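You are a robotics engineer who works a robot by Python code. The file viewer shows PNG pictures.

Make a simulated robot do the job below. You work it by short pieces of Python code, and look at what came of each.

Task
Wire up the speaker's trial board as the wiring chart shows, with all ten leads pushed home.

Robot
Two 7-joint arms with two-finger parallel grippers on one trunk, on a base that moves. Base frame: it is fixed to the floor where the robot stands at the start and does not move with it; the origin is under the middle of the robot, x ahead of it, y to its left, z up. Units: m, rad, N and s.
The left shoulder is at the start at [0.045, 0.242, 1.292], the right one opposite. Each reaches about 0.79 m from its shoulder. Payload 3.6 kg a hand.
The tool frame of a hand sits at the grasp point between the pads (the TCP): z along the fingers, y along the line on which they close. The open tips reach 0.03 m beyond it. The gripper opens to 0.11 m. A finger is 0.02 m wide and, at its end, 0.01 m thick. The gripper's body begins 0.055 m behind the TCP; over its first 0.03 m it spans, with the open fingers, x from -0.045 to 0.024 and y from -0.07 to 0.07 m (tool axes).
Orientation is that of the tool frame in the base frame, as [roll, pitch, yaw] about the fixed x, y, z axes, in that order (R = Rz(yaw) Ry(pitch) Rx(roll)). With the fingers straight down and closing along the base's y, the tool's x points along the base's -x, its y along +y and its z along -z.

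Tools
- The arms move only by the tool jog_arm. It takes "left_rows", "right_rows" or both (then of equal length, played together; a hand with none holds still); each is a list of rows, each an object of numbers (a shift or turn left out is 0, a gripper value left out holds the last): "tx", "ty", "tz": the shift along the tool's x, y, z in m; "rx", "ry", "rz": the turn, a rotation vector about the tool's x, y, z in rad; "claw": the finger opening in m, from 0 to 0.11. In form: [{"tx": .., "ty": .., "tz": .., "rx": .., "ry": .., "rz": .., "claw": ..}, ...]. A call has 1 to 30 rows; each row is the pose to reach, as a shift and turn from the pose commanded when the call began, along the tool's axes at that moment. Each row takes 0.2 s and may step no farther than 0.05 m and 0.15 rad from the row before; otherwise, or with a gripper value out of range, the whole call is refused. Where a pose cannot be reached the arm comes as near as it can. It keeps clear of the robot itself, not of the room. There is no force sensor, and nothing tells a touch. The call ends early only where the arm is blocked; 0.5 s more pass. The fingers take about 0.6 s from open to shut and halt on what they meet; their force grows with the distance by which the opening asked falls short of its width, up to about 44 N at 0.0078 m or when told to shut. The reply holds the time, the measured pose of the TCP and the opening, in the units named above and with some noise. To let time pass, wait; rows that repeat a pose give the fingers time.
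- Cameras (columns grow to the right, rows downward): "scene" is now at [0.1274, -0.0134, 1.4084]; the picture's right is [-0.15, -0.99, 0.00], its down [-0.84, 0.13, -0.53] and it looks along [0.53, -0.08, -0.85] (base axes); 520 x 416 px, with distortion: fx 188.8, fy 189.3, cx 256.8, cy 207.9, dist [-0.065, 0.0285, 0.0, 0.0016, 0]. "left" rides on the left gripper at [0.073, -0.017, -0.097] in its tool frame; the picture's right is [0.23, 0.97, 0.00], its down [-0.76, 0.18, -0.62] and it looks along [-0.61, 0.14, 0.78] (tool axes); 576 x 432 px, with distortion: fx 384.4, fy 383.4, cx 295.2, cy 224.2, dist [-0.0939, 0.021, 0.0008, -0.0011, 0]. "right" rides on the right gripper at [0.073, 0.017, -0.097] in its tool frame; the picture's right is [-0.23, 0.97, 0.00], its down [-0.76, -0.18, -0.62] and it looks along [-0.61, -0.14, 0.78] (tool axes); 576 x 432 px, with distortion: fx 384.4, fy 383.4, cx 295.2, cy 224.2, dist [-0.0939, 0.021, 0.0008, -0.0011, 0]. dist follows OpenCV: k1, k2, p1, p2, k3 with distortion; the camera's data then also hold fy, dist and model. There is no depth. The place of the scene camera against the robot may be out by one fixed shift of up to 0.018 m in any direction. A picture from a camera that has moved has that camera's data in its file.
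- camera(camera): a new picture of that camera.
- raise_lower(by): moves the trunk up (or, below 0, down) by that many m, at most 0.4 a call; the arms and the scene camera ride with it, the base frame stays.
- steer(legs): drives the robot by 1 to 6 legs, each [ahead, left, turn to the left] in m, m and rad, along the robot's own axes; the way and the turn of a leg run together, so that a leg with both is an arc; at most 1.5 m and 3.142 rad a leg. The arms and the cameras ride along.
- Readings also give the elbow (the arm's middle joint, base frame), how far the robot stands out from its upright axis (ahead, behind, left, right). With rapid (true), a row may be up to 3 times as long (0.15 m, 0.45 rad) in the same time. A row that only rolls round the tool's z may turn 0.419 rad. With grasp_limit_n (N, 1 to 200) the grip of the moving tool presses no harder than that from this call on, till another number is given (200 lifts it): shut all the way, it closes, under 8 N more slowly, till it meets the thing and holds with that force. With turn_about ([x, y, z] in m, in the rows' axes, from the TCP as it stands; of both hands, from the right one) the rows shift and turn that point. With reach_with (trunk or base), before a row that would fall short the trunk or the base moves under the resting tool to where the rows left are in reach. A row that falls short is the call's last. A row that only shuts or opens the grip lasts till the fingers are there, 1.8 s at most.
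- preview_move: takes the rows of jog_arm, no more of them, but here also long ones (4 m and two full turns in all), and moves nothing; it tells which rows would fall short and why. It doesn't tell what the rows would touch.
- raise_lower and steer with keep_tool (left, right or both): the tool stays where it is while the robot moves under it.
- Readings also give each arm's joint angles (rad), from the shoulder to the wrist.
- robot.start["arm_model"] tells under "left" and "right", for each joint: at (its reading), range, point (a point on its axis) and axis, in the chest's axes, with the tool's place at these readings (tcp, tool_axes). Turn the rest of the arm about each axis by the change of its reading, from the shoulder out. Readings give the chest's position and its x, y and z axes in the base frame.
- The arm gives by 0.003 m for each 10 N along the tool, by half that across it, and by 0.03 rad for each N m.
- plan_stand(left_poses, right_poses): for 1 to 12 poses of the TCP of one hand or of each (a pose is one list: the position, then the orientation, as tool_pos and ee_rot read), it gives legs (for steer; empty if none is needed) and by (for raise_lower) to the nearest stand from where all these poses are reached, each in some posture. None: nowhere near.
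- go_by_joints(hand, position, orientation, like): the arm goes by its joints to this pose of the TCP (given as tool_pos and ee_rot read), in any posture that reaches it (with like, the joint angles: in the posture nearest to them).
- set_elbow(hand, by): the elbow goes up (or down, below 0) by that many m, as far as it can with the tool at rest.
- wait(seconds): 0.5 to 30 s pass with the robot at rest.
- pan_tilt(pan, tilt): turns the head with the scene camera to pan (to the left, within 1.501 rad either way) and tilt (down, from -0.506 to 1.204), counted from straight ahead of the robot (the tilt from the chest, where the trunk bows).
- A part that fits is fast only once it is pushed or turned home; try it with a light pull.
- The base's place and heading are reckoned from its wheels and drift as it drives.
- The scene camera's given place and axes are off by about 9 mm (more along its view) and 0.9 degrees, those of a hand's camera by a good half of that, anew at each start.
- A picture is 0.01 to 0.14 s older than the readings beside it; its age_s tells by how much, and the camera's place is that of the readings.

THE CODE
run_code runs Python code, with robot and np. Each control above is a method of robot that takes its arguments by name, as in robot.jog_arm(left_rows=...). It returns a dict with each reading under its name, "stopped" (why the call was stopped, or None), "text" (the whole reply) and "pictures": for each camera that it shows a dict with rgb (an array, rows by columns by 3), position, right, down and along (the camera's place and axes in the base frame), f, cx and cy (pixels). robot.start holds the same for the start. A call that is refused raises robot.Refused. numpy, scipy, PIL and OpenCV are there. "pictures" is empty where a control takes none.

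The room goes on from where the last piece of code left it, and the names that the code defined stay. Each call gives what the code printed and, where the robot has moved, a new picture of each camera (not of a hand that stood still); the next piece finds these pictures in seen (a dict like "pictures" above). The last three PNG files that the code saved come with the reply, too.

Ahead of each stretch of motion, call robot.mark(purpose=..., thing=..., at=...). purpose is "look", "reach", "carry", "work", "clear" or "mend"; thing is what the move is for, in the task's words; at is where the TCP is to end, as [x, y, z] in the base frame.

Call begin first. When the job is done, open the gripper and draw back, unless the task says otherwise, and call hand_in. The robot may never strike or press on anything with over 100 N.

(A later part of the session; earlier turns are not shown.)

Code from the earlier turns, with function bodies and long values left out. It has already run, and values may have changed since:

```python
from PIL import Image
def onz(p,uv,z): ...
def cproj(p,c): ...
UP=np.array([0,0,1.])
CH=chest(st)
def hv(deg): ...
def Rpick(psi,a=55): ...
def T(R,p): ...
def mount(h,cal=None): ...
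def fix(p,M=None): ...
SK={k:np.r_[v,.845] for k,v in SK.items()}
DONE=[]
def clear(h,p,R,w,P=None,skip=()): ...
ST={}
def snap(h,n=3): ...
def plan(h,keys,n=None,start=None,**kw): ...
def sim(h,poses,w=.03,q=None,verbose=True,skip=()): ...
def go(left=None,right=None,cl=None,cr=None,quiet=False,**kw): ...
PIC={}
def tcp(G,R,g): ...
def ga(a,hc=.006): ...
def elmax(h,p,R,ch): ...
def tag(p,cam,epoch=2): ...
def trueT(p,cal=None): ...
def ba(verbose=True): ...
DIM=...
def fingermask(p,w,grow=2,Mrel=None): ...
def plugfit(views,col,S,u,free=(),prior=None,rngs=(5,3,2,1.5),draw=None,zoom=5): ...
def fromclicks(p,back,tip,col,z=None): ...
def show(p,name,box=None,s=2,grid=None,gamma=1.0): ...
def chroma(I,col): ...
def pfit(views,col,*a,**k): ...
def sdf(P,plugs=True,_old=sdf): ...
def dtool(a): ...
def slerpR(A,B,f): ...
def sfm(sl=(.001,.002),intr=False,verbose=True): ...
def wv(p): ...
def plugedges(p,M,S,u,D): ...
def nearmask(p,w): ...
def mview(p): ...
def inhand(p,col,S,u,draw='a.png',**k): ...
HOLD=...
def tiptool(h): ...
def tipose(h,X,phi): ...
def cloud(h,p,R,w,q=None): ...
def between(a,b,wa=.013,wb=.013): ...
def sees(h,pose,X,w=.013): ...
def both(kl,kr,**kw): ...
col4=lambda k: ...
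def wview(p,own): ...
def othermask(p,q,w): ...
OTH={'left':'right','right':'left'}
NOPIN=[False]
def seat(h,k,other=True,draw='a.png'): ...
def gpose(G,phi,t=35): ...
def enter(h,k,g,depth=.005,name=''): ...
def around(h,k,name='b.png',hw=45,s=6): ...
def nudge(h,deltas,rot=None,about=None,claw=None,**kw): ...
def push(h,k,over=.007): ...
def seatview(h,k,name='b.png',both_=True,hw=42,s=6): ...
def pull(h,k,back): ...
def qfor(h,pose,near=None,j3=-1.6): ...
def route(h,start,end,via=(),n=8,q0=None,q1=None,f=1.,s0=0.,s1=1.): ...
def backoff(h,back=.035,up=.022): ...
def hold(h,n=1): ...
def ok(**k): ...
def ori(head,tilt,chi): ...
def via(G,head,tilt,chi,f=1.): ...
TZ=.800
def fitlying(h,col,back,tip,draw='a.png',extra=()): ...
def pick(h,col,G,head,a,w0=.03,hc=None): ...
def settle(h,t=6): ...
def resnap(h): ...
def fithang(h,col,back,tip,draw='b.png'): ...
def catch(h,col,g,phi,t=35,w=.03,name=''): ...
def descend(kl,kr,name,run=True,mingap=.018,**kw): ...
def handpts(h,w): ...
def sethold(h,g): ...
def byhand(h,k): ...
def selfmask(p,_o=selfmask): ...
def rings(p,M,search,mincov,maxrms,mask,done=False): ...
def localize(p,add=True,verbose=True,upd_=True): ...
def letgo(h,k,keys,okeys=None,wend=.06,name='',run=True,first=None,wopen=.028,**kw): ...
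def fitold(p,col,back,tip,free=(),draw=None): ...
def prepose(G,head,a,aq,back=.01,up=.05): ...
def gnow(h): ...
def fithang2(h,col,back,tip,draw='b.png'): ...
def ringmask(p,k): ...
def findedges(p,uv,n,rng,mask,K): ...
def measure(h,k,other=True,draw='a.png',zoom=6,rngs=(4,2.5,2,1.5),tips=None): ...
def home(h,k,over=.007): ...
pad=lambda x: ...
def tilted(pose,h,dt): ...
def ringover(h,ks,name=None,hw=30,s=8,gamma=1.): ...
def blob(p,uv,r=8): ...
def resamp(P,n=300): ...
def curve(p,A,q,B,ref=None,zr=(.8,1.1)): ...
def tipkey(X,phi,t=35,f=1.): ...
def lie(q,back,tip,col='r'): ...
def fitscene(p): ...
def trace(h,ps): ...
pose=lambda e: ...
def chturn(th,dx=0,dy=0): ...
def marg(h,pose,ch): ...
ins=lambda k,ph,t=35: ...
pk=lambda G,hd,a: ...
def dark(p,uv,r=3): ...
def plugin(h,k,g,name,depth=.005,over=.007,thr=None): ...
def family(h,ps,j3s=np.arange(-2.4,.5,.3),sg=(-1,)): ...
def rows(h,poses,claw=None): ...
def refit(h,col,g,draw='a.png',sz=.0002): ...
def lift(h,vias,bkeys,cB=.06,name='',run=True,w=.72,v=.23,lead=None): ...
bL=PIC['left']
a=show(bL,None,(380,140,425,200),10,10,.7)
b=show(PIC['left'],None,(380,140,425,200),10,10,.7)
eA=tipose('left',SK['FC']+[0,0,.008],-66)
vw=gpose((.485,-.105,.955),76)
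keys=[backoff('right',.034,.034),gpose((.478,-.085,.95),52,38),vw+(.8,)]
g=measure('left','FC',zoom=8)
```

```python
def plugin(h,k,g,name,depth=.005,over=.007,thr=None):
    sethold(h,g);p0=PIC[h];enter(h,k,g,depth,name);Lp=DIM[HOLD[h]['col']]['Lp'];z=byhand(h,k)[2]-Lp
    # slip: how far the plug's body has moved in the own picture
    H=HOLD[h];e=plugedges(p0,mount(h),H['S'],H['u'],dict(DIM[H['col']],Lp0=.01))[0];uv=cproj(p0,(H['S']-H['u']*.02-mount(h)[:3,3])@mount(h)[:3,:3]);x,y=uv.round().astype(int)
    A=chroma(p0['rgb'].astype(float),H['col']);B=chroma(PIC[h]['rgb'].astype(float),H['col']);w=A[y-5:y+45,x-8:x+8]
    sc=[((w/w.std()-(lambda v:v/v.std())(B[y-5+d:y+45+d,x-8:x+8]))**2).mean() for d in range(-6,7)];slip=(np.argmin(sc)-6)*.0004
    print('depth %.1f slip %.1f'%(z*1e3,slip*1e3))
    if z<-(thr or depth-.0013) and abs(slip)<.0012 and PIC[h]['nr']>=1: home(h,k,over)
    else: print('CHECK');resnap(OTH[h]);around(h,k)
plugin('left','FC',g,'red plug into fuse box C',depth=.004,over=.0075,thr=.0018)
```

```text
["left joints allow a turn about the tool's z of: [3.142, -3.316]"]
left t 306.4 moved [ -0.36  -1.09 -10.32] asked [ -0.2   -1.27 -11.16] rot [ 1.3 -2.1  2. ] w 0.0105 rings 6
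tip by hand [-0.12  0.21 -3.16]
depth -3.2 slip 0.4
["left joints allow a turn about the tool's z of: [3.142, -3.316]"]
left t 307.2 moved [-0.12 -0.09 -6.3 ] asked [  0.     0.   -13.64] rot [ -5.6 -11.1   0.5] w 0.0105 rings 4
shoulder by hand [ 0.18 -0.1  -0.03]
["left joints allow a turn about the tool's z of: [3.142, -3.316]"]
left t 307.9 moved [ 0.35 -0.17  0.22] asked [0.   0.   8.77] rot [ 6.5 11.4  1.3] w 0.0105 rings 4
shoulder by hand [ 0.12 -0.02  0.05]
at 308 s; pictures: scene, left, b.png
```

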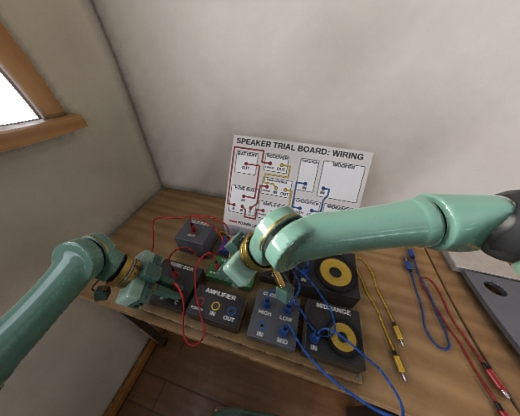

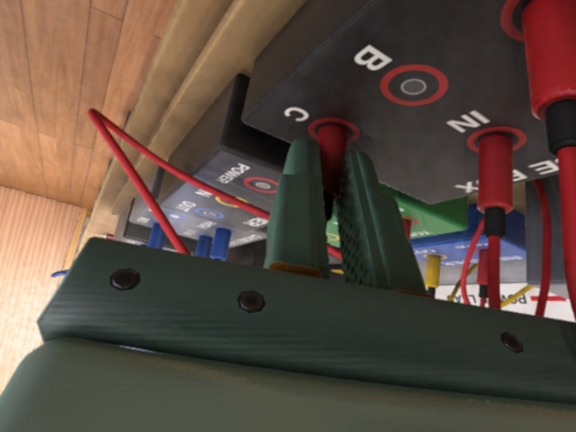

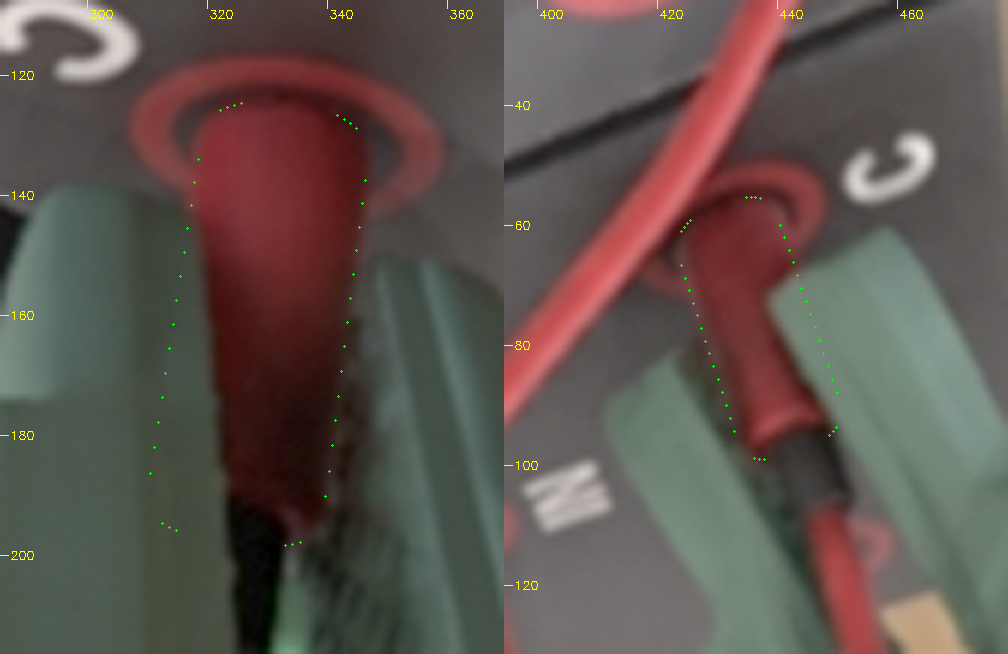

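```python
M=T(Rpick(-12,50),np.array([.7935,-.5462,.8775]))@mount('right');q=fix(PIC['right'],M)
g2=lie(q,(477,182),(423,84),'b');print('plug 1 tip',onz(q,(431,199),TZ+.007),'shoulder',onz(q,(462,255),TZ+.007),'strand',onz(q,(517,250),TZ+.003))
G=g2['G'];hd=2
kr=[via((.52,-.16,1.02),70,35,-102,.9),via((.62,-.38,1.04),35,36,-62),via((.74,-.60,.965),8,44,-20),prepose(G+[0,-.008,0],hd,55,50)+(.8,)]
a=plan('right',kr,v=.22,w=.72,sm=.2);trace('right',a)
kl=[backoff('left',.03,.036),gpose((.42,.035,.99),-66),gpose((.455,-.04,1.04),-68)+(.7,)]
b=hold('left')+plan('left',kl,v=.14,sm=.18);sim('left',b,w=.026,skip=('plugFC',));sim('right',a,w=.04);between(b,a,.03,.05)
print(ok(left=b+[b[-1]]*(len(a)-len(b)),right=a),sees('right',a[-1],[G,G+.02*g2['u'],G+.049*g2['u']],.04))
```

```text
len 0.059 S [ 0.819  -0.63    0.8072] head 1.0
plug 1 tip [ 0.7911 -0.6069  0.807 ] shoulder [ 0.7609 -0.6089  0.807 ] strand [ 0.7535 -0.6347  0.803 ]
0 [ 0.487 -0.107  0.956] tilt 35 e 0.000 [ 1.68  0.3  -1.74  2.01  1.35 -1.1   1.06] [ 0.53 -0.5   1.18]
1 [ 0.491 -0.114  0.964] tilt 35 e 0.000 [ 1.7   0.32 -1.74  2.03  1.37 -1.1   1.05] [ 0.53 -0.51  1.18]
2 [ 0.501 -0.129  0.982] tilt 35 e 0.000 [ 1.75  0.37 -1.73  2.06  1.42 -1.11  1.02] [ 0.53 -0.52  1.2 ]
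3 [ 0.515 -0.153  1.004] tilt 35 e 0.000 [ 1.82  0.45 -1.72  2.11  1.5  -1.13  0.94] [ 0.53 -0.55  1.22]
4 [ 0.529 -0.182  1.018] tilt 34 e 0.000 [ 1.87  0.53 -1.72  2.14  1.56 -1.16  0.82] [ 0.52 -0.58  1.23]
5 [ 0.545 -0.217  1.024] tilt 33 e 0.000 [ 1.91  0.63 -1.73  2.18  1.59 -1.19  0.67] [ 0.51 -0.6   1.24]
6 [ 0.561 -0.251  1.028] tilt 32 e 0.000 [ 1.93  0.72 -1.75  2.21  1.6  -1.22  0.5 ] [ 0.5  -0.63  1.24]
7 [ 0.577 -0.287  1.031] tilt 32 e 0.000 [ 1.95  0.82 -1.76  2.24  1.6  -1.25  0.32] [ 0.48 -0.66  1.24]
8 [ 0.593 -0.322  1.034] tilt 33 e 0.000 [ 1.96  0.92 -1.77  2.26  1.59 -1.27  0.14] [ 0.47 -0.69  1.24]
9 [ 0.61  -0.358  1.036] tilt 34 e 0.000 [ 1.97  1.03 -1.78  2.27  1.57 -1.27 -0.07] [ 0.45 -0.71  1.23]
10 [ 0.627 -0.391  1.032] tilt 35 e 0.000 [ 1.96  1.11 -1.79  2.26  1.54 -1.27 -0.27] [ 0.43 -0.73  1.22]
11 [ 0.645 -0.427  1.023] tilt 36 e 0.000 [ 1.94  1.19 -1.81  2.23  1.49 -1.25 -0.5 ] [ 0.41 -0.75  1.22]
12 [ 0.664 -0.461  1.012] tilt 36 e 0.000 [ 1.91  1.24 -1.82  2.18  1.44 -1.21 -0.7 ] [ 0.4  -0.76  1.21]
13 [ 0.683 -0.496  1.   ] tilt 38 e 0.000 [ 1.88  1.3  -1.84  2.12  1.38 -1.16 -0.92] [ 0.39 -0.77  1.2 ]
14 [ 0.701 -0.529  0.989] tilt 39 e 0.000 [ 1.86  1.33 -1.86  2.06  1.3  -1.08 -1.12] [ 0.38 -0.77  1.2 ]
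15 [ 0.72  -0.563  0.976] tilt 41 e 0.000 [ 1.82  1.36 -1.88  1.98  1.22 -0.98 -1.33] [ 0.37 -0.78  1.19]
16 [ 0.737 -0.59   0.961] tilt 43 e 0.000 [ 1.79  1.37 -1.9   1.9   1.13 -0.88 -1.48] [ 0.37 -0.78  1.19]
17 [ 0.752 -0.608  0.939] tilt 45 e 0.000 [ 1.74  1.34 -1.93  1.81  1.01 -0.77 -1.58] [ 0.37 -0.77  1.18]
18 [ 0.766 -0.619  0.915] tilt 47 e 0.000 [ 1.68  1.3  -1.95  1.73  0.88 -0.68 -1.61] [ 0.38 -0.77  1.18]
19 [ 0.778 -0.629  0.89 ] tilt 48 e 0.000 [ 1.61  1.25 -1.96  1.63  0.73 -0.6  -1.62] [ 0.4  -0.76  1.17]
20 [ 0.787 -0.635  0.873] tilt 49 e 0.000 [ 1.56  1.22 -1.96  1.56  0.62 -0.54 -1.61] [ 0.4  -0.75  1.16]
21 [ 0.791 -0.638  0.865] tilt 50 e 0.000 [ 1.53  1.2  -1.95  1.53  0.56 -0.52 -1.6 ] [ 0.41 -0.75  1.15]
22 [ 0.791 -0.639  0.864] tilt 50 e 0.000 [ 1.53  1.2  -1.95  1.52  0.55 -0.52 -1.6 ] [ 0.41 -0.75  1.15]
left n 16 err 0.0001 dq 0.11 margin 0.23 q [ 0.86  0.86 -0.43  2.27  2.24 -1.98  0.37] el [0.23 0.23 1.05] {'finger': (0.0106, 'F', 0), 'body': (0.0273, 'plugFA', 0), 'cam': (0.0703, 'F', 0), 'wrist': (0.0597, 'plugFA', 0), 'arm': (0.0896, 'plugFA', 0)}
right n 23 err 0.0001 dq 0.22 margin 0.24 q [ 1.53  1.2  -1.95  1.52  0.55 -0.52 -1.6 ] el [ 0.41 -0.75  1.15] {'finger': (0.051, 'table', 22), 'body': (0.0781, 'table', 22), 'cam': (0.1109, 'plugCL', 0), 'wrist': (0.1124, 'table', 22), 'arm': (0.1321, 'table', 22)}
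hands min gap (0.115, 0) max grip distance 0.709
True [([291, 196], 'ok'), ([286, 160], 'ok'), ([279, 111], 'ok')]
at 308 s; pictures: scene
```

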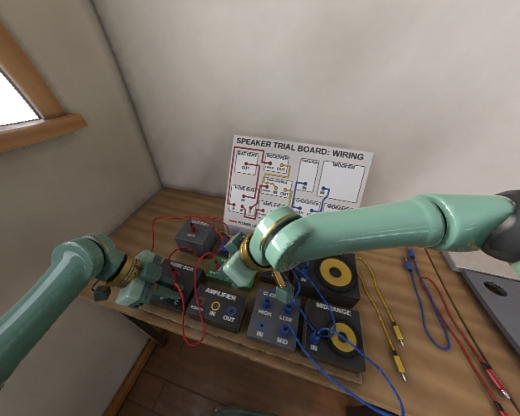

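```python
WAIT=gpose(np.array([.505,-.175,1.04])-.10*hv(-66),-66)
kl=[backoff('left',.03,.036),gpose((.42,.035,.99),-66),WAIT+(.7,)]
b=hold('left')+plan('left',kl,v=.14,sm=.18);a=plan('right',kr,v=.22,w=.72,sm=.2)
between(b,a,.03,.05)
if ok(left=b+[b[-1]]*(len(a)-len(b)),right=a):
    DONE.append('FC');HOLD['left']=None
    robot.mark(purpose='reach',thing='blue lead (amplifier OUT to crossover IN)',at=a[-1][0].tolist())
    go(left=b,right=a,cl=[.026]*5+list(np.linspace(.026,.06,len(b)-5)),cr=np.linspace(.05,.04,len(a)))
    for h in('left','right'): localize(PIC[h])
    g=refit('right','b',g2)
```

```text
hands min gap (0.115, 0) max grip distance 0.668
left t 313.0 p [ 0.458  -0.0713  1.0575] err mm [-1.2  0.8 -0.6] rot mrad [ 0.3 -2.5  0.2] w 0.0605 q [ 0.96  0.75 -0.56  2.3   2.13 -1.97  0.53] el [0.26 0.21 1.04] rd [-1.7 -0.5  1.4]
right t 313.0 p [ 0.775  -0.6385  0.8779] err mm [ 0.3  0.7 -0. ] rot mrad [1.5 3.4 5. ] w 0.0405 q [ 1.54  1.2  -1.96  1.53  0.56 -0.52 -1.6 ] el [ 0.41 -0.75  1.15] rd [-1.2  0.2 -0.1]
["left joints allow a turn about the tool's z of: [4.014, -2.618]", "right joints allow a turn about the tool's z of: [6.283, -1.92]"]
left loc ['RO', 'CM', 'CL', 'TW', 'WO'] [ 0.  -2.   1.3  0.1 -0.4 -1.1] px [0.02 0.13 0.29 0.14 0.74]
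right loc [] [0. 0. 0. 0. 0. 0.] px []
S [ 0.8184 -0.6306  0.8075] G [ 0.7985 -0.6316  0.8075] head 2.8 [(69, 0.42)]
at 313 s; pictures: scene, right, left, a.png
```

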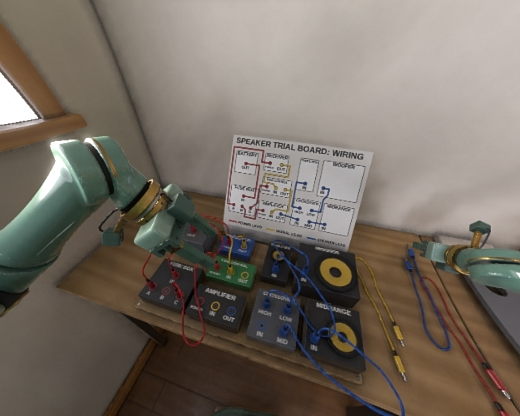

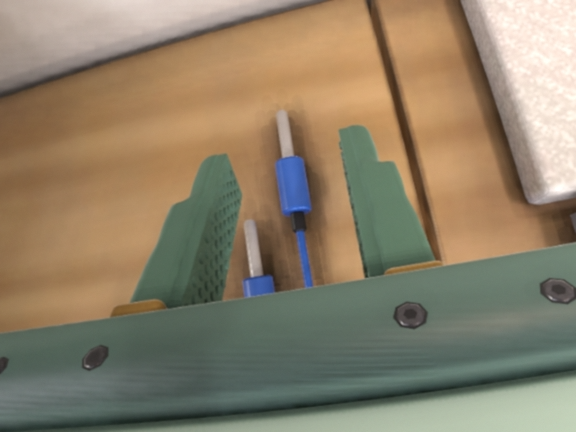

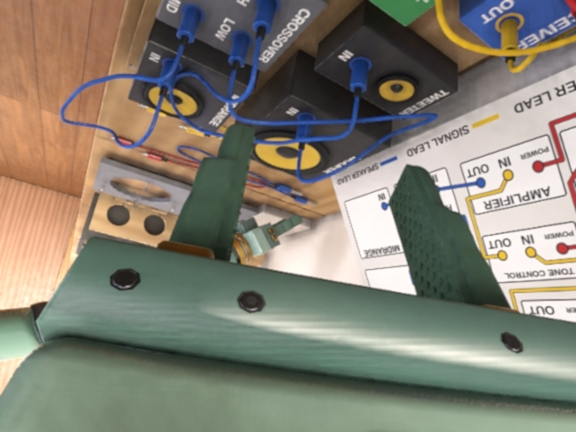

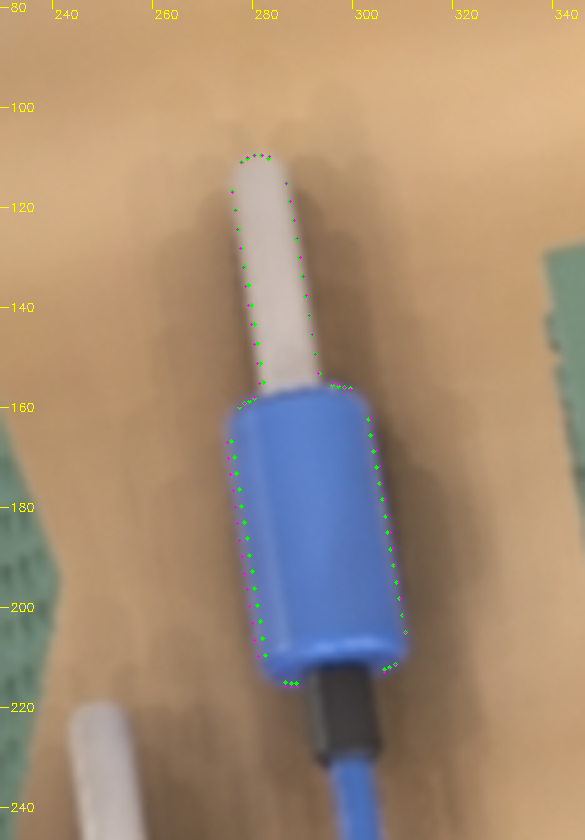

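```python
q=fix(PIC['right'],PIC['right']['M']);X=onz(q,(249,222),TZ+.007);n_=np.cross(UP,g['u']);print((X-g['G'])@g['u'],(X-g['G'])@n_)
G=g['G']+.0005*g['u']-.001*n_;G[2]=.8072
robot.mark(purpose='reach',thing='blue lead (amplifier OUT to crossover IN)',at=tcp(G,Rpick(2.8,55),ga(55,.0064)).tolist())
gi=pick('right','b',G,2.8,55,.024)
```

```text
-0.007938863286079208 0.025766795693832393
right n 6 err 0.0002 dq 0.19 margin 0.61 q [ 1.23  1.11 -1.75  1.38  0.09 -0.46 -1.26] el [ 0.41 -0.73  1.11] {'finger': (0.078, 'back', 3), 'body': (0.1387, 'back', 3), 'cam': (0.1244, 'back', 0), 'wrist': (0.1664, 'chart', 5), 'arm': (0.17, 'O', 5)}
right t 315.2 p [ 0.7832 -0.6332  0.8271] err mm [0.7 0.2 0.9] rot mrad [-3.1 -1.3  0.2] w 0.0131 q [ 1.23  1.11 -1.74  1.38  0.09 -0.46 -1.26] el [ 0.41 -0.73  1.11] rd [-1.9 -0.7 -0.8]
["right joints allow a turn about the tool's z of: [6.283, -2.443]"]
{'S': array([0.0061, 0.0002, 0.0406]), 'u': array([0.5719, 0.0026, 0.8203]), 'D': {}, 'sd': array([0.2 , 0.09, 0.45]), 'res': [(52, 0.25)], 'tip': array([0.0233, 0.0003, 0.0652]), 'ang': 34.9}
planned [0.0051 0.     0.0404]
at 315 s; pictures: scene, right, a.png
```

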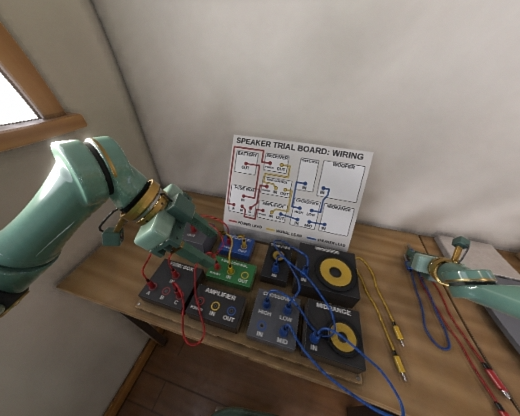

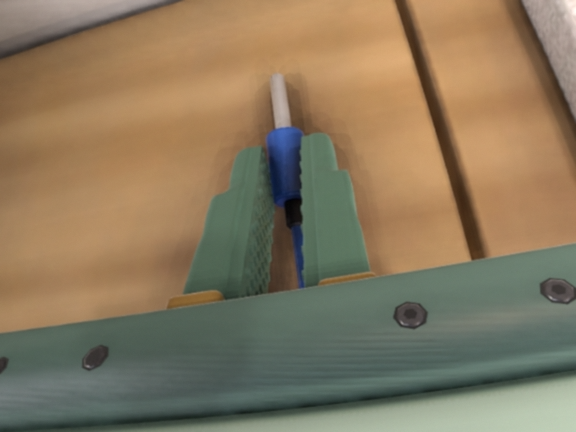

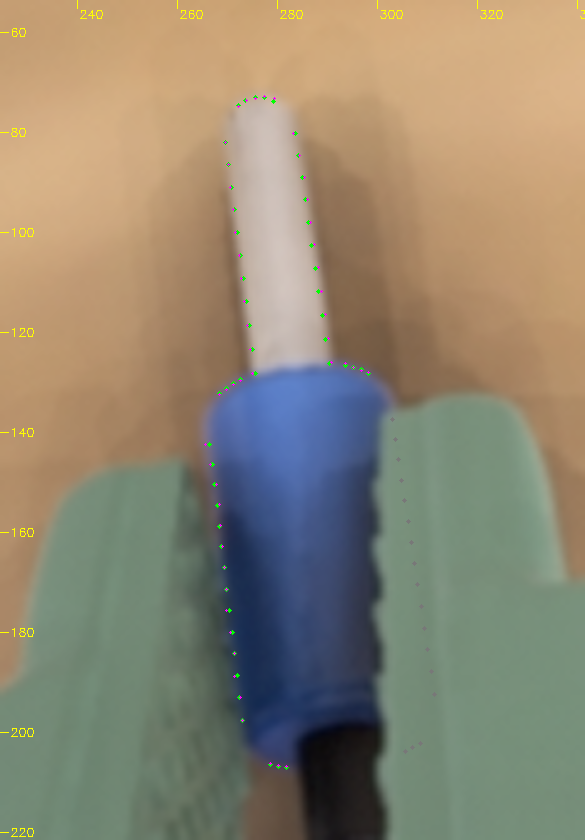

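```python
vias=[via((.78,-.627,.93),4,50,-14,1),via((.725,-.612,1.08),10,46,-58),via((.67,-.59,1.25),16,46,-103),via((.60,-.50,1.43),26,46,-136),gpose((.505,-.225,1.44),40,42)+(.85,)]
def lift1(h,vias,name,run=True,w=.75,v=.23):
    p0,R0=ST[h]['p'],ST[h]['R'];a=plan(h,[(p0+[0,0,.025],R0,.6)]+vias,w=w,v=v)
    if len(a)>30: a=plan(h,[(p0+[0,0,.025],R0,.6)]+vias,n=30,w=w,v=v)
    q=sim(h,a,w=.013,skip=('table',));k={h:a,OTH[h]:hold(OTH[h])};between(k['left'],k['right'])
    if ok(**{h:a}) and run:
        robot.mark(purpose='carry',thing=name,at=a[-1][0].tolist());go(**{h:a});return True
if lift1('right',vias,'blue lead (amplifier OUT to crossover IN)'): settle('left',5)
```

```text
right n 30 err 0.0001 dq 0.25 margin 0.21 q [ 2.76  0.4  -1.51  1.48  2.62 -1.83  1.34] el [ 0.38 -0.56  1.45] {'finger': (0.0773, 'back', 0), 'body': (0.138, 'back', 0), 'cam': (0.1268, 'back', 0), 'wrist': (0.1663, 'chart', 0), 'arm': (0.1701, 'O', 0)}
hands min gap (0.272, 29) max grip distance 0.684
right t 321.7 p [ 0.4956 -0.2345  1.4549] err mm [ 1.9 -0.1 -1.5] rot mrad [ 4.9 -3.1 -6.6] w 0.0133 q [ 2.65  0.39 -1.35  1.49  2.57 -1.96  1.46] el [ 0.4  -0.56  1.43] rd [-4.  1.  0.]
["right joints allow a turn about the tool's z of: [1.745, -5.061]"]
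left loc ['RO', 'CM', 'CL', 'TW', 'WO'] [-0.  -2.   1.3  0.  -0.3 -1. ] px [0.02 0.15 0.21 0.16 1.2 ]
at 328 s; pictures: scene, right, b.png
```

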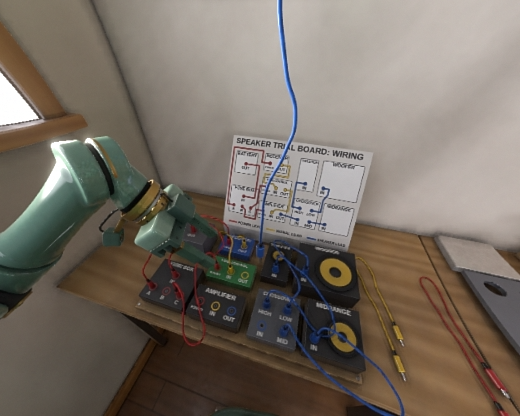

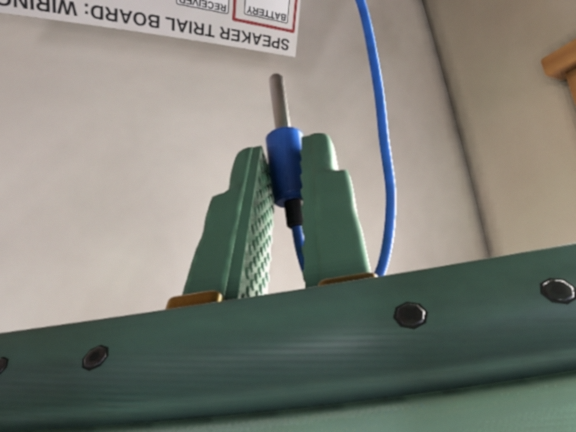

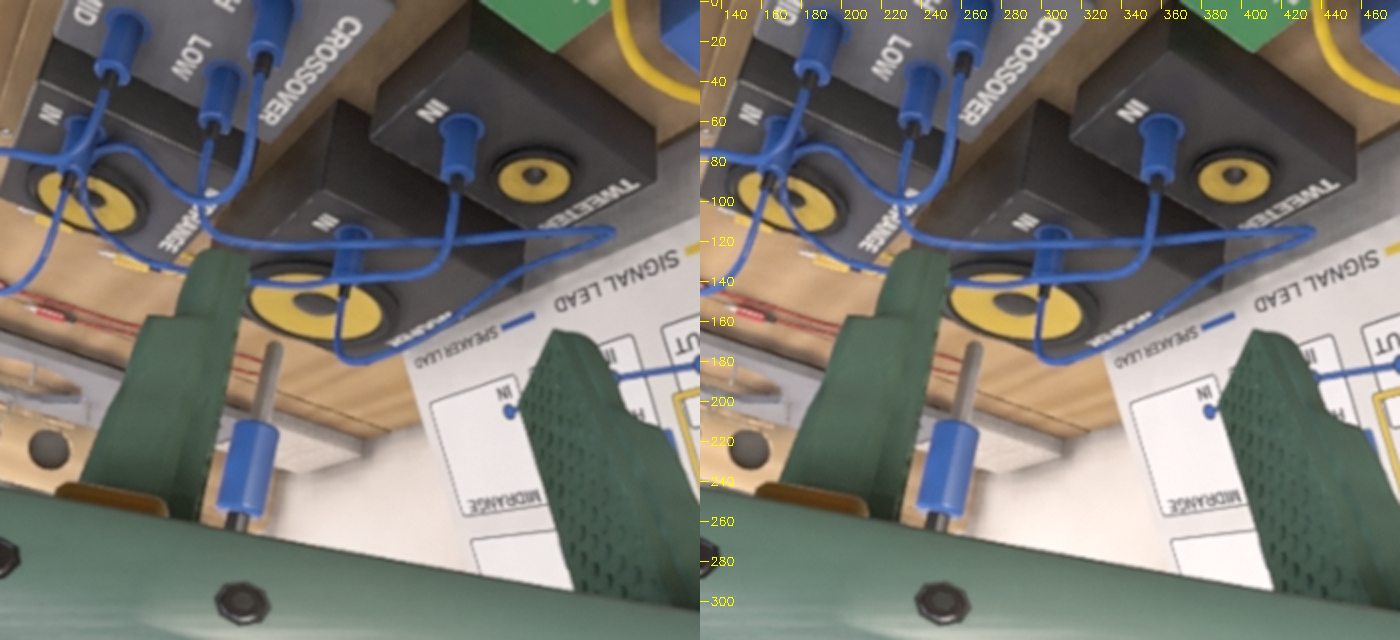

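```python
g=fithang2('left','b',(250,255.5),(267.5,170))
gr=inhand(PIC['right'],'b',HOLD['right']['S'],HOLD['right']['u'],draw='a.png')
```

```text
hang S [ 0.4838 -0.1791  1.0311] u [-0.0487  0.1747 -0.9834] [(68, 0.15)] [0.29 0.57 0.21]
scene 6 [ 0.9  1.2 -1.4 -0.6  0.6 -0.1]
slide -0.0019999999999999844 0.96
hang S [ 0.4831 -0.1777  1.0316] u [-0.0384  0.1506 -0.9878] [(68, 0.18), (46, 0.54)] [0.11 0.2  0.11]
{'S': array([ 0.0053, -0.0004,  0.0422]), 'u': array([ 0.5897, -0.001 ,  0.8076]), 'D': {}, 'sd': array([0.22, 0.1 , 0.48]), 'res': [(52, 0.34)], 'tip': array([ 0.023 , -0.0004,  0.0664]), 'ang': 36.1}
at 328 s; pictures: b.png, a.png
```

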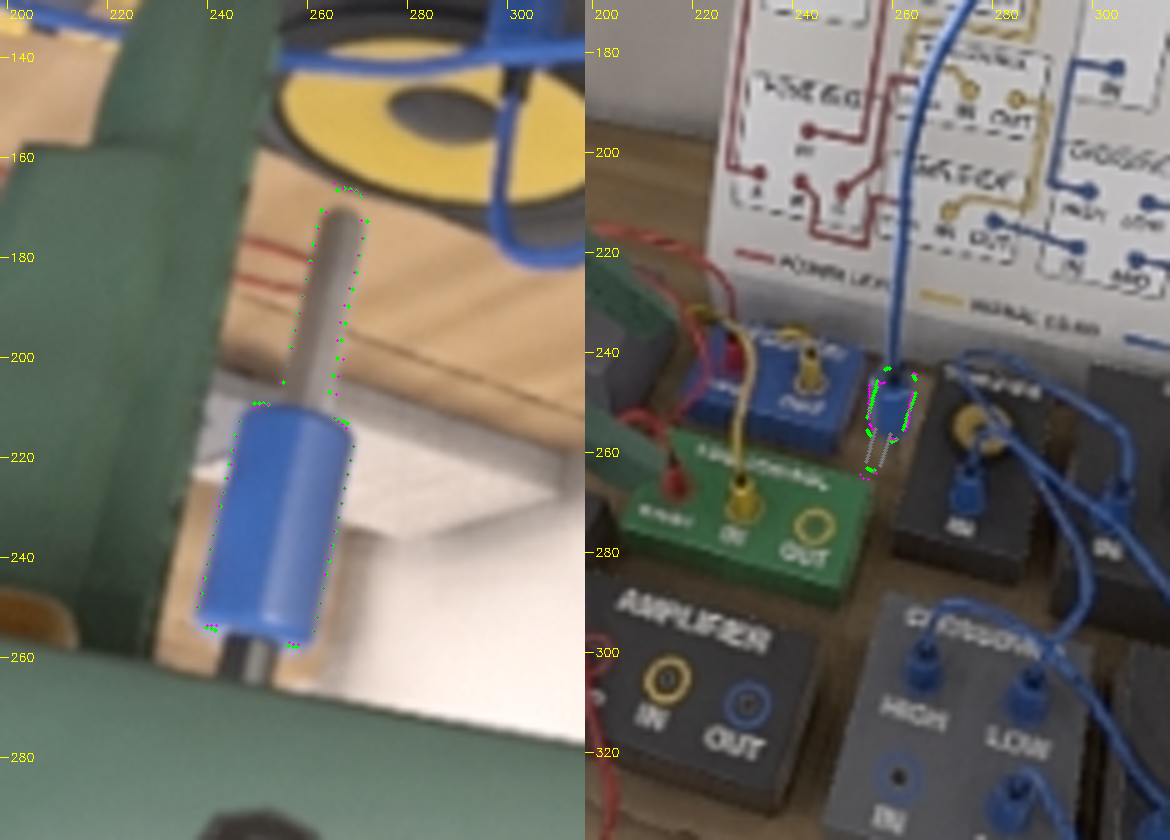

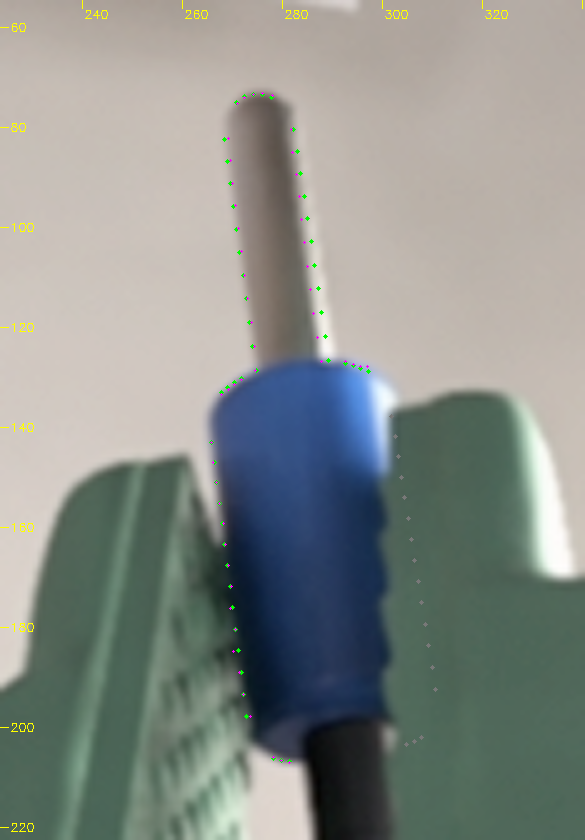

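```python
Sx=snap('scene',4);fitscene(Sx);p=PIC['left'];M=p['M']
NOPIN[0]=True
try: g=pfit([wv(p),wv(Sx)],'b',g['S'],-UP,prior=lambda S,u:np.r_[u[:2]/.1,(cproj(p,(S+u*(.03-.003)-M[:3,3])@M[:3,:3])-[266.5,175.])/.4],draw='b.png',rngs=(3,2,1.5))
finally: NOPIN[0]=False
print(g)
HOLD['right'].update(S=np.array([.0057,0,.0414]),u=dtool(54.5))
gi=catch('left','b',g,-72,name='free plug of the blue lead')
```

```text
scene 6 [ 0.9  1.2 -1.4 -0.6  0.6 -0. ]
{'S': array([ 0.4838, -0.1792,  1.032 ]), 'u': array([ 0.0302,  0.0153, -0.9994]), 'D': {}, 'sd': array([0.12, 0.2 , 0.11]), 'res': [(42, 0.1), (42, 0.26)], 'tip': array([ 0.4847, -0.1787,  1.0021])}
left n 9 err 0.0001 dq 0.06 margin 0.22 q [ 1.11  0.45 -0.76  2.19  2.03 -2.04  0.65] el [0.34 0.14 1.04] {'finger': (0.1484, 'plugTI', 0), 'body': (0.2071, 'plugFC', 0), 'cam': (0.1969, 'plugFC', 0), 'wrist': (0.2336, 'plugFC', 0), 'arm': (0.107, 'plugFA', 8)}
left t 330.9 p [ 0.4788 -0.1661  1.0672] err mm [-0.2  1.6 -1.4] rot mrad [ 1.3  5.4 -4.5] w 0.0133 q [ 1.12  0.46 -0.78  2.19  2.04 -2.02  0.65] el [0.34 0.14 1.05] rd [ 1.1 -0.5 -0.3]
["left joints allow a turn about the tool's z of: [4.014, -2.618]"]
expected [ 0.0102 -0.0012  0.0351] [0.5734 0.0181 0.8191]
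{'S': array([0.0104, 0.0001, 0.0357]), 'u': array([ 0.5832, -0.0019,  0.8123]), 'D': {}, 'sd': array([0.27, 0.16, 0.66]), 'res': [(52, 0.4)], 'tip': array([0.0279, 0.    , 0.0601]), 'ang': 35.7}
at 331 s; pictures: scene, left, b.png, a.png
```

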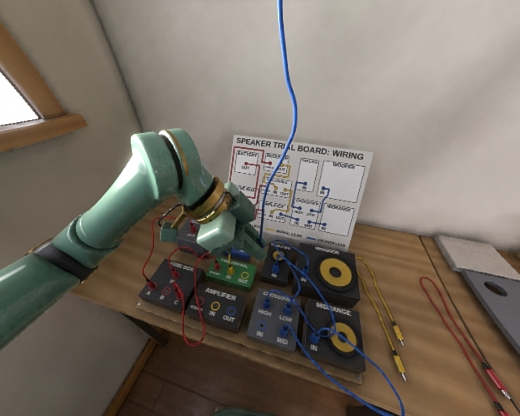

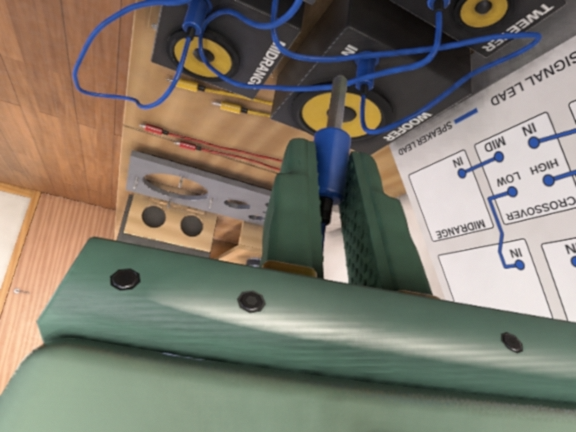

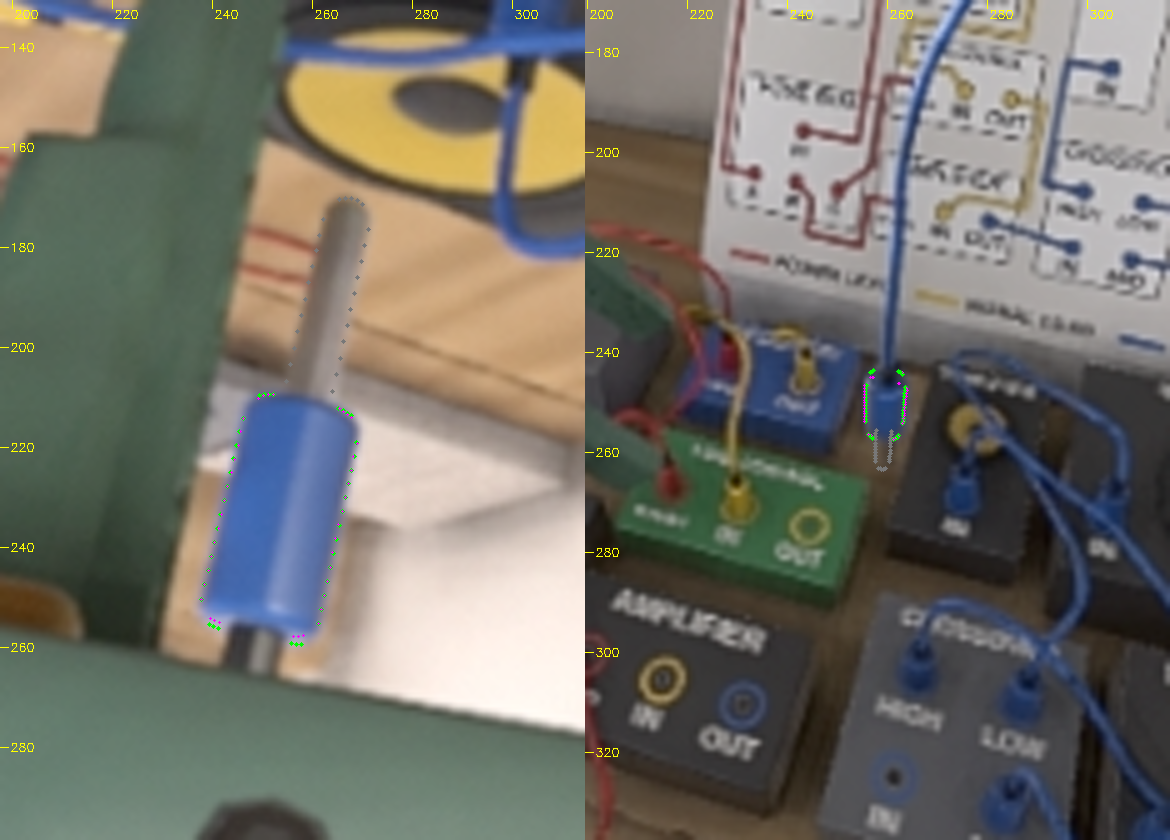

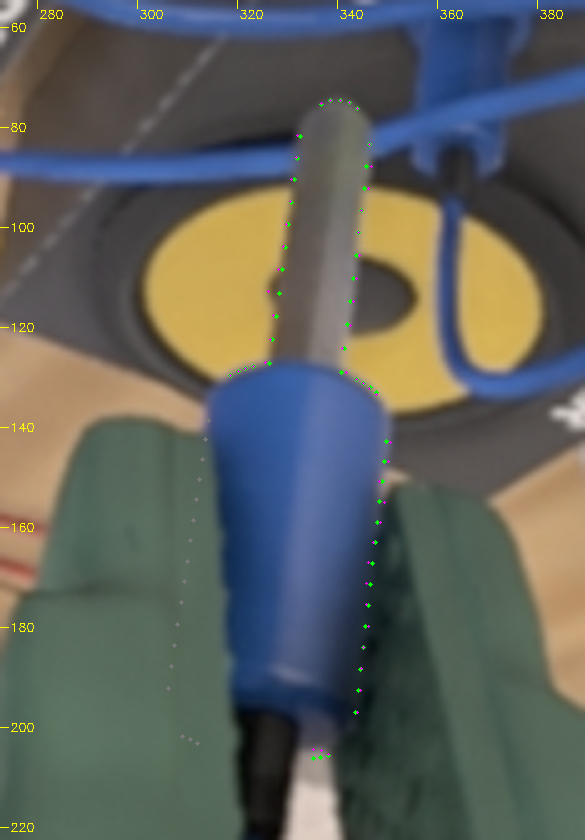

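```python
HOLD['left'].update(S=np.array([.0102,0,.036]),u=dtool(54.5))
for ph in (55,62,70,80,90):
    e0=tipose('right',SK['CI']-[0,0,.03],ph);print(ph,clear('right',*e0,.026),marg('right',e0,CH))
for ph in (-65,-75,-85):
    e0=tipose('left',SK['AO']-[0,0,.03],ph);print(ph,clear('left',*e0,.026),marg('left',e0,CH))
eA=tipose('left',SK['AO']+[0,0,.009],-76)
eB=tipose('right',SK['CI']+[0,-.006,.045],66)
print(sees('right',eB,col4('AO')),sees('left',eA,col4('AO')))
kl=[gpose((.45,-.135,1.0),-75,32)+(.35,),tipose('left',SK['AO']+[0.003,0,.04],-76)+(.3,),eA+(.2,)]
kr=[gpose((.50,-.25,1.26),50,38),gpose((.455,-.24,1.06),62,34),eB+(.6,)]
descend(kl,kr,'blue lead (amplifier OUT to crossover IN)',run=False)
```

```text
55 {'finger': (0.0014, 'plugCM'), 'body': (0.0205, 'plugMI'), 'cam': (0.0674, 'M'), 'wrist': (0.0637, 'plugMI')} (0.12, 4)
62 {'finger': (0.0048, 'plugCM'), 'body': (0.0252, 'plugMI'), 'cam': (0.0573, 'M'), 'wrist': (0.0572, 'plugMI')} (0.13, 4)
70 {'finger': (0.0076, 'plugCM'), 'body': (0.0321, 'plugMI'), 'cam': (0.0475, 'M'), 'wrist': (0.051, 'plugMI')} (0.14, 4)
80 {'finger': (0.008, 'plugCM'), 'body': (0.0307, 'plugCM'), 'cam': (0.0331, 'plugMI'), 'wrist': (0.0456, 'plugMI')} (0.18, 4)
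90 {'finger': (0.0083, 'C'), 'body': (0.0302, 'plugCM'), 'cam': (0.0173, 'plugMI'), 'wrist': (0.0434, 'plugMI')} (0.23, 4)
-65 {'finger': (0.0076, 'A'), 'body': (0.0681, 'A'), 'cam': (0.0659, 'plugFC'), 'wrist': (0.0757, 'plugFC')} (0.19, 4)
-75 {'finger': (0.0076, 'A'), 'body': (0.0602, 'plugTP'), 'cam': (0.0442, 'plugFC'), 'wrist': (0.0709, 'plugFC')} (0.26, 4)
-85 {'finger': (0.0076, 'A'), 'body': (0.0527, 'plugTP'), 'cam': (0.0275, 'plugFC'), 'wrist': (0.069, 'plugFC')} (0.34, 4)
[([345, 96], 'ok'), ([348, 112], 'ok'), ([360, 167], 'hid'), ([370, 215], 'hid')] [([342, 60], 'ok'), ([339, 82], 'hid'), ([329, 161], 'hid'), ([319, 234], 'hid')]
left n 19 err 0.0002 dq 0.06 margin 0.19 q [ 0.51  0.61 -0.59  2.31  1.76 -1.9   0.16] el [0.2  0.16 0.95] {'finger': (0.0466, 'A', 18), 'body': (0.0884, 'plugTP', 18), 'cam': (0.0723, 'plugFC', 18), 'wrist': (0.108, 'plugFC', 18), 'arm': (0.106, 'plugFA', 17)}
right n 19 err 0.0161 dq 0.15 margin 0.02 q [ 1.36  0.56 -1.61  2.49  1.16 -1.58  1.48] el [ 0.5  -0.59  1.09] {'finger': (0.0482, 'plugCM', 18), 'body': (0.0906, 'plugMI', 18), 'cam': (0.0981, 'plugMI', 18), 'wrist': (0.1241, 'plugMI', 18), 'arm': (0.1472, 'plugMI', 18)}
hands min gap (0.062, 18) max grip distance 0.391
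preview: right hand would fall short: row 13, 14, 15, 16, 17, 18, 19 (row 13: joint 4 at its end (1 is at the shoulder); short by 0.029 m and 0.017 rad; the last pose is in reach with the trunk moved by 0.05 m; with reach_with the robot looks for a place from which the rows are in reach)
at 331 s; pictures: scene
```

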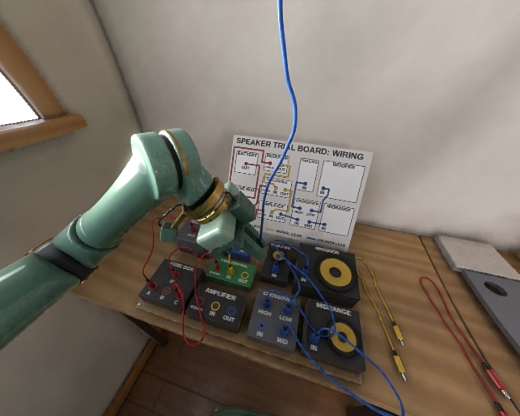

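```python
for ph in (78,86,92):
    print(ph,[marg('right',tipose('right',SK['CI']+[0,0,z],ph),CH) for z in (.009,.03)],sees('right',tipose('right',SK['CI']+[0,0,.009],ph),col4('CI')[:1]))
eB=tipose('right',SK['CI']+[.004,-.004,.03],88)
print(sees('right',eB,col4('AO')))
kr=[gpose((.52,-.245,1.26),56,38),gpose((.475,-.225,1.06),80,33),eB+(.6,)]
descend(kl,kr,'blue lead (amplifier OUT to crossover IN)',run=False)
```

```text
78 [(0.1, 4), (0.07, 4)] [([273, 58], 'ok')]
86 [(0.14, 4), (0.11, 4)] [([273, 58], 'ok')]
92 [(0.18, 4), (0.15, 4)] [([273, 58], 'ok')]
[([306, 129], 'hid'), ([309, 145], 'hid'), ([318, 201], 'hid'), ([326, 250], 'hid')]
left n 19 err 0.0002 dq 0.06 margin 0.19 q [ 0.51  0.61 -0.59  2.31  1.76 -1.9   0.16] el [0.2  0.16 0.95] {'finger': (0.0466, 'A', 18), 'body': (0.0884, 'plugTP', 18), 'cam': (0.0723, 'plugFC', 18), 'wrist': (0.108, 'plugFC', 18), 'arm': (0.106, 'plugFA', 17)}
right n 19 err 0.0001 dq 0.13 margin 0.11 q [ 1.25  0.68 -1.49  2.39  1.31 -1.3   0.74] el [ 0.48 -0.62  1.08] {'finger': (0.0372, 'plugCH', 18), 'body': (0.0813, 'plugMI', 18), 'cam': (0.0645, 'plugMI', 18), 'wrist': (0.1032, 'plugMI', 18), 'arm': (0.1301, 'plugMI', 18)}
hands min gap (0.06, 18) max grip distance 0.391
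at 331 s; pictures: scene
```

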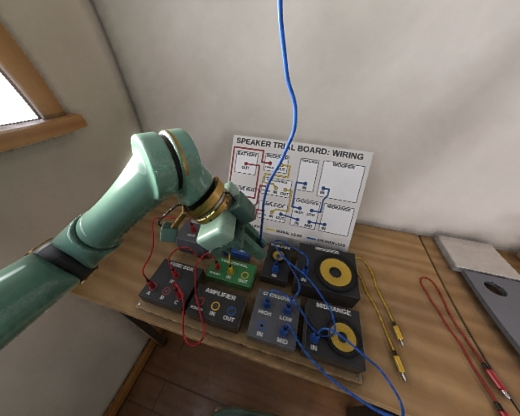

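```python
eB=tipose('right',SK['CI']+[0,0,.009],84)
for d,ph in [((0,.005,.04),-70),((.01,.005,.035),-72),((.015,.01,.03),-76)]:
    eA=tipose('left',SK['AO']+d,ph);print(d,ph,sees('left',eA,col4('CI')),marg('left',eA,CH));between([eA],[eB])
eA=tipose('left',SK['AO']+[.012,.008,.032],-73)
kl=[gpose((.455,-.125,1.0),-73,33)+(.3,),eA+(.2,)]
kr=[gpose((.52,-.245,1.26),56,38),gpose((.47,-.22,1.06),80,33),tipose('right',SK['CI']+[0.004,0,.05],85)+(.7,),eB+(.4,)]
descend(kl,kr,'blue lead (amplifier OUT to crossover IN)',run=False)
```

```text
(0, 0.005, 0.04) -70 [([266, 74], 'ok'), ([262, 89], 'ok'), ([251, 141], 'ok'), ([242, 186], 'ok')] (0.13, 4)
hands min gap (0.07, 0) max grip distance 0.098
(0.01, 0.005, 0.035) -72 [([254, 75], 'ok'), ([251, 91], 'ok'), ([239, 144], 'ok'), ([229, 191], 'ok')] (0.18, 4)
hands min gap (0.069, 0) max grip distance 0.097
(0.015, 0.01, 0.03) -76 [([251, 87], 'ok'), ([247, 103], 'ok'), ([236, 156], 'ok'), ([226, 202], 'ok')] (0.24, 4)
hands min gap (0.072, 0) max grip distance 0.101
left n 20 err 0.0002 dq 0.04 margin 0.20 q [ 0.59  0.63 -0.58  2.31  1.81 -1.91  0.25] el [0.22 0.17 0.97] {'finger': (0.0696, 'A', 19), 'body': (0.1049, 'plugTP', 19), 'cam': (0.0911, 'plugFC', 19), 'wrist': (0.1286, 'plugFC', 19), 'arm': (0.1083, 'plugFA', 0)}
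right n 20 err 0.0001 dq 0.13 margin 0.10 q [ 1.2   0.65 -1.54  2.38  1.17 -1.31  0.85] el [ 0.48 -0.62  1.06] {'finger': (0.0292, 'plugCH', 19), 'body': (0.0646, 'plugMI', 19), 'cam': (0.0476, 'plugMI', 19), 'wrist': (0.0831, 'plugMI', 19), 'arm': (0.1096, 'plugMI', 19)}
hands min gap (0.062, 14) max grip distance 0.391
at 331 s; pictures: scene
```

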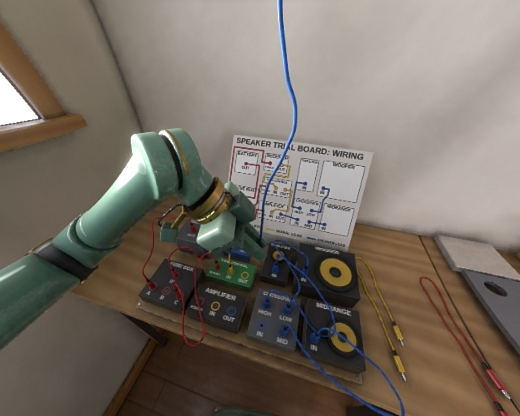

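```python
descend(kl,kr,'blue lead (amplifier OUT to crossover IN)',run=True)
g=measure('right','CI',zoom=8)
Image.fromarray(np.hstack([ringover('right',['CI']),ringover('left',['CI'])])).save('b.png')
```

```text
left n 20 err 0.0002 dq 0.04 margin 0.20 q [ 0.59  0.63 -0.58  2.31  1.81 -1.91  0.25] el [0.22 0.17 0.97] {'finger': (0.0696, 'A', 19), 'body': (0.1049, 'plugTP', 19), 'cam': (0.0911, 'plugFC', 19), 'wrist': (0.1286, 'plugFC', 19), 'arm': (0.1083, 'plugFA', 0)}
right n 20 err 0.0001 dq 0.13 margin 0.10 q [ 1.2   0.65 -1.54  2.38  1.17 -1.31  0.85] el [ 0.48 -0.62  1.06] {'finger': (0.0292, 'plugCH', 19), 'body': (0.0646, 'plugMI', 19), 'cam': (0.0476, 'plugMI', 19), 'wrist': (0.0831, 'plugMI', 19), 'arm': (0.1096, 'plugMI', 19)}
hands min gap (0.062, 14) max grip distance 0.391
left t 335.4 p [ 0.4319 -0.1086  0.9528] err mm [-2.5  1.1  1. ] rot mrad [-2.7 -8.3  2.9] w 0.0133 q [ 0.57  0.63 -0.56  2.33  1.81 -1.92  0.26] el [0.22 0.16 0.96] rd [ 0.2 -0.6  1.1]
right t 335.4 p [ 0.4228 -0.229   0.9212] err mm [ 2.5 -1.6  0.6] rot mrad [-6.6  0.8  5.6] w 0.013 q [ 1.19  0.65 -1.52  2.38  1.19 -1.33  0.84] el [ 0.48 -0.62  1.06] rd [-2.9  0.9 -0.4]
["left joints allow a turn about the tool's z of: [3.665, -2.793]", "right joints allow a turn about the tool's z of: [2.269, -5.061]"]
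left loc ['AO', 'TI', 'TO', 'CI', 'CH', 'TW'] [ 1.5 -1.   0.4  0.7  1.4  0.9] px [0.03 0.07 0.14 0.02 0.32 0.22]
right loc ['TO', 'RP', 'CL'] [-1.1  0.  -0.1  0.9 -0.8  1.2] px [0.28 0.06 0.04]
right CI tip off mm [ 0.84 -2.74 10.  ] tilt deg [-0.4  0.1] in hand [ 6.2  0.2 40.4] 35.2 0.4 res [(38, 0.59), (44, 0.48)] sd [0.05 0.13 0.07]
at 335 s; pictures: scene, right, left, a.png, b.png
```

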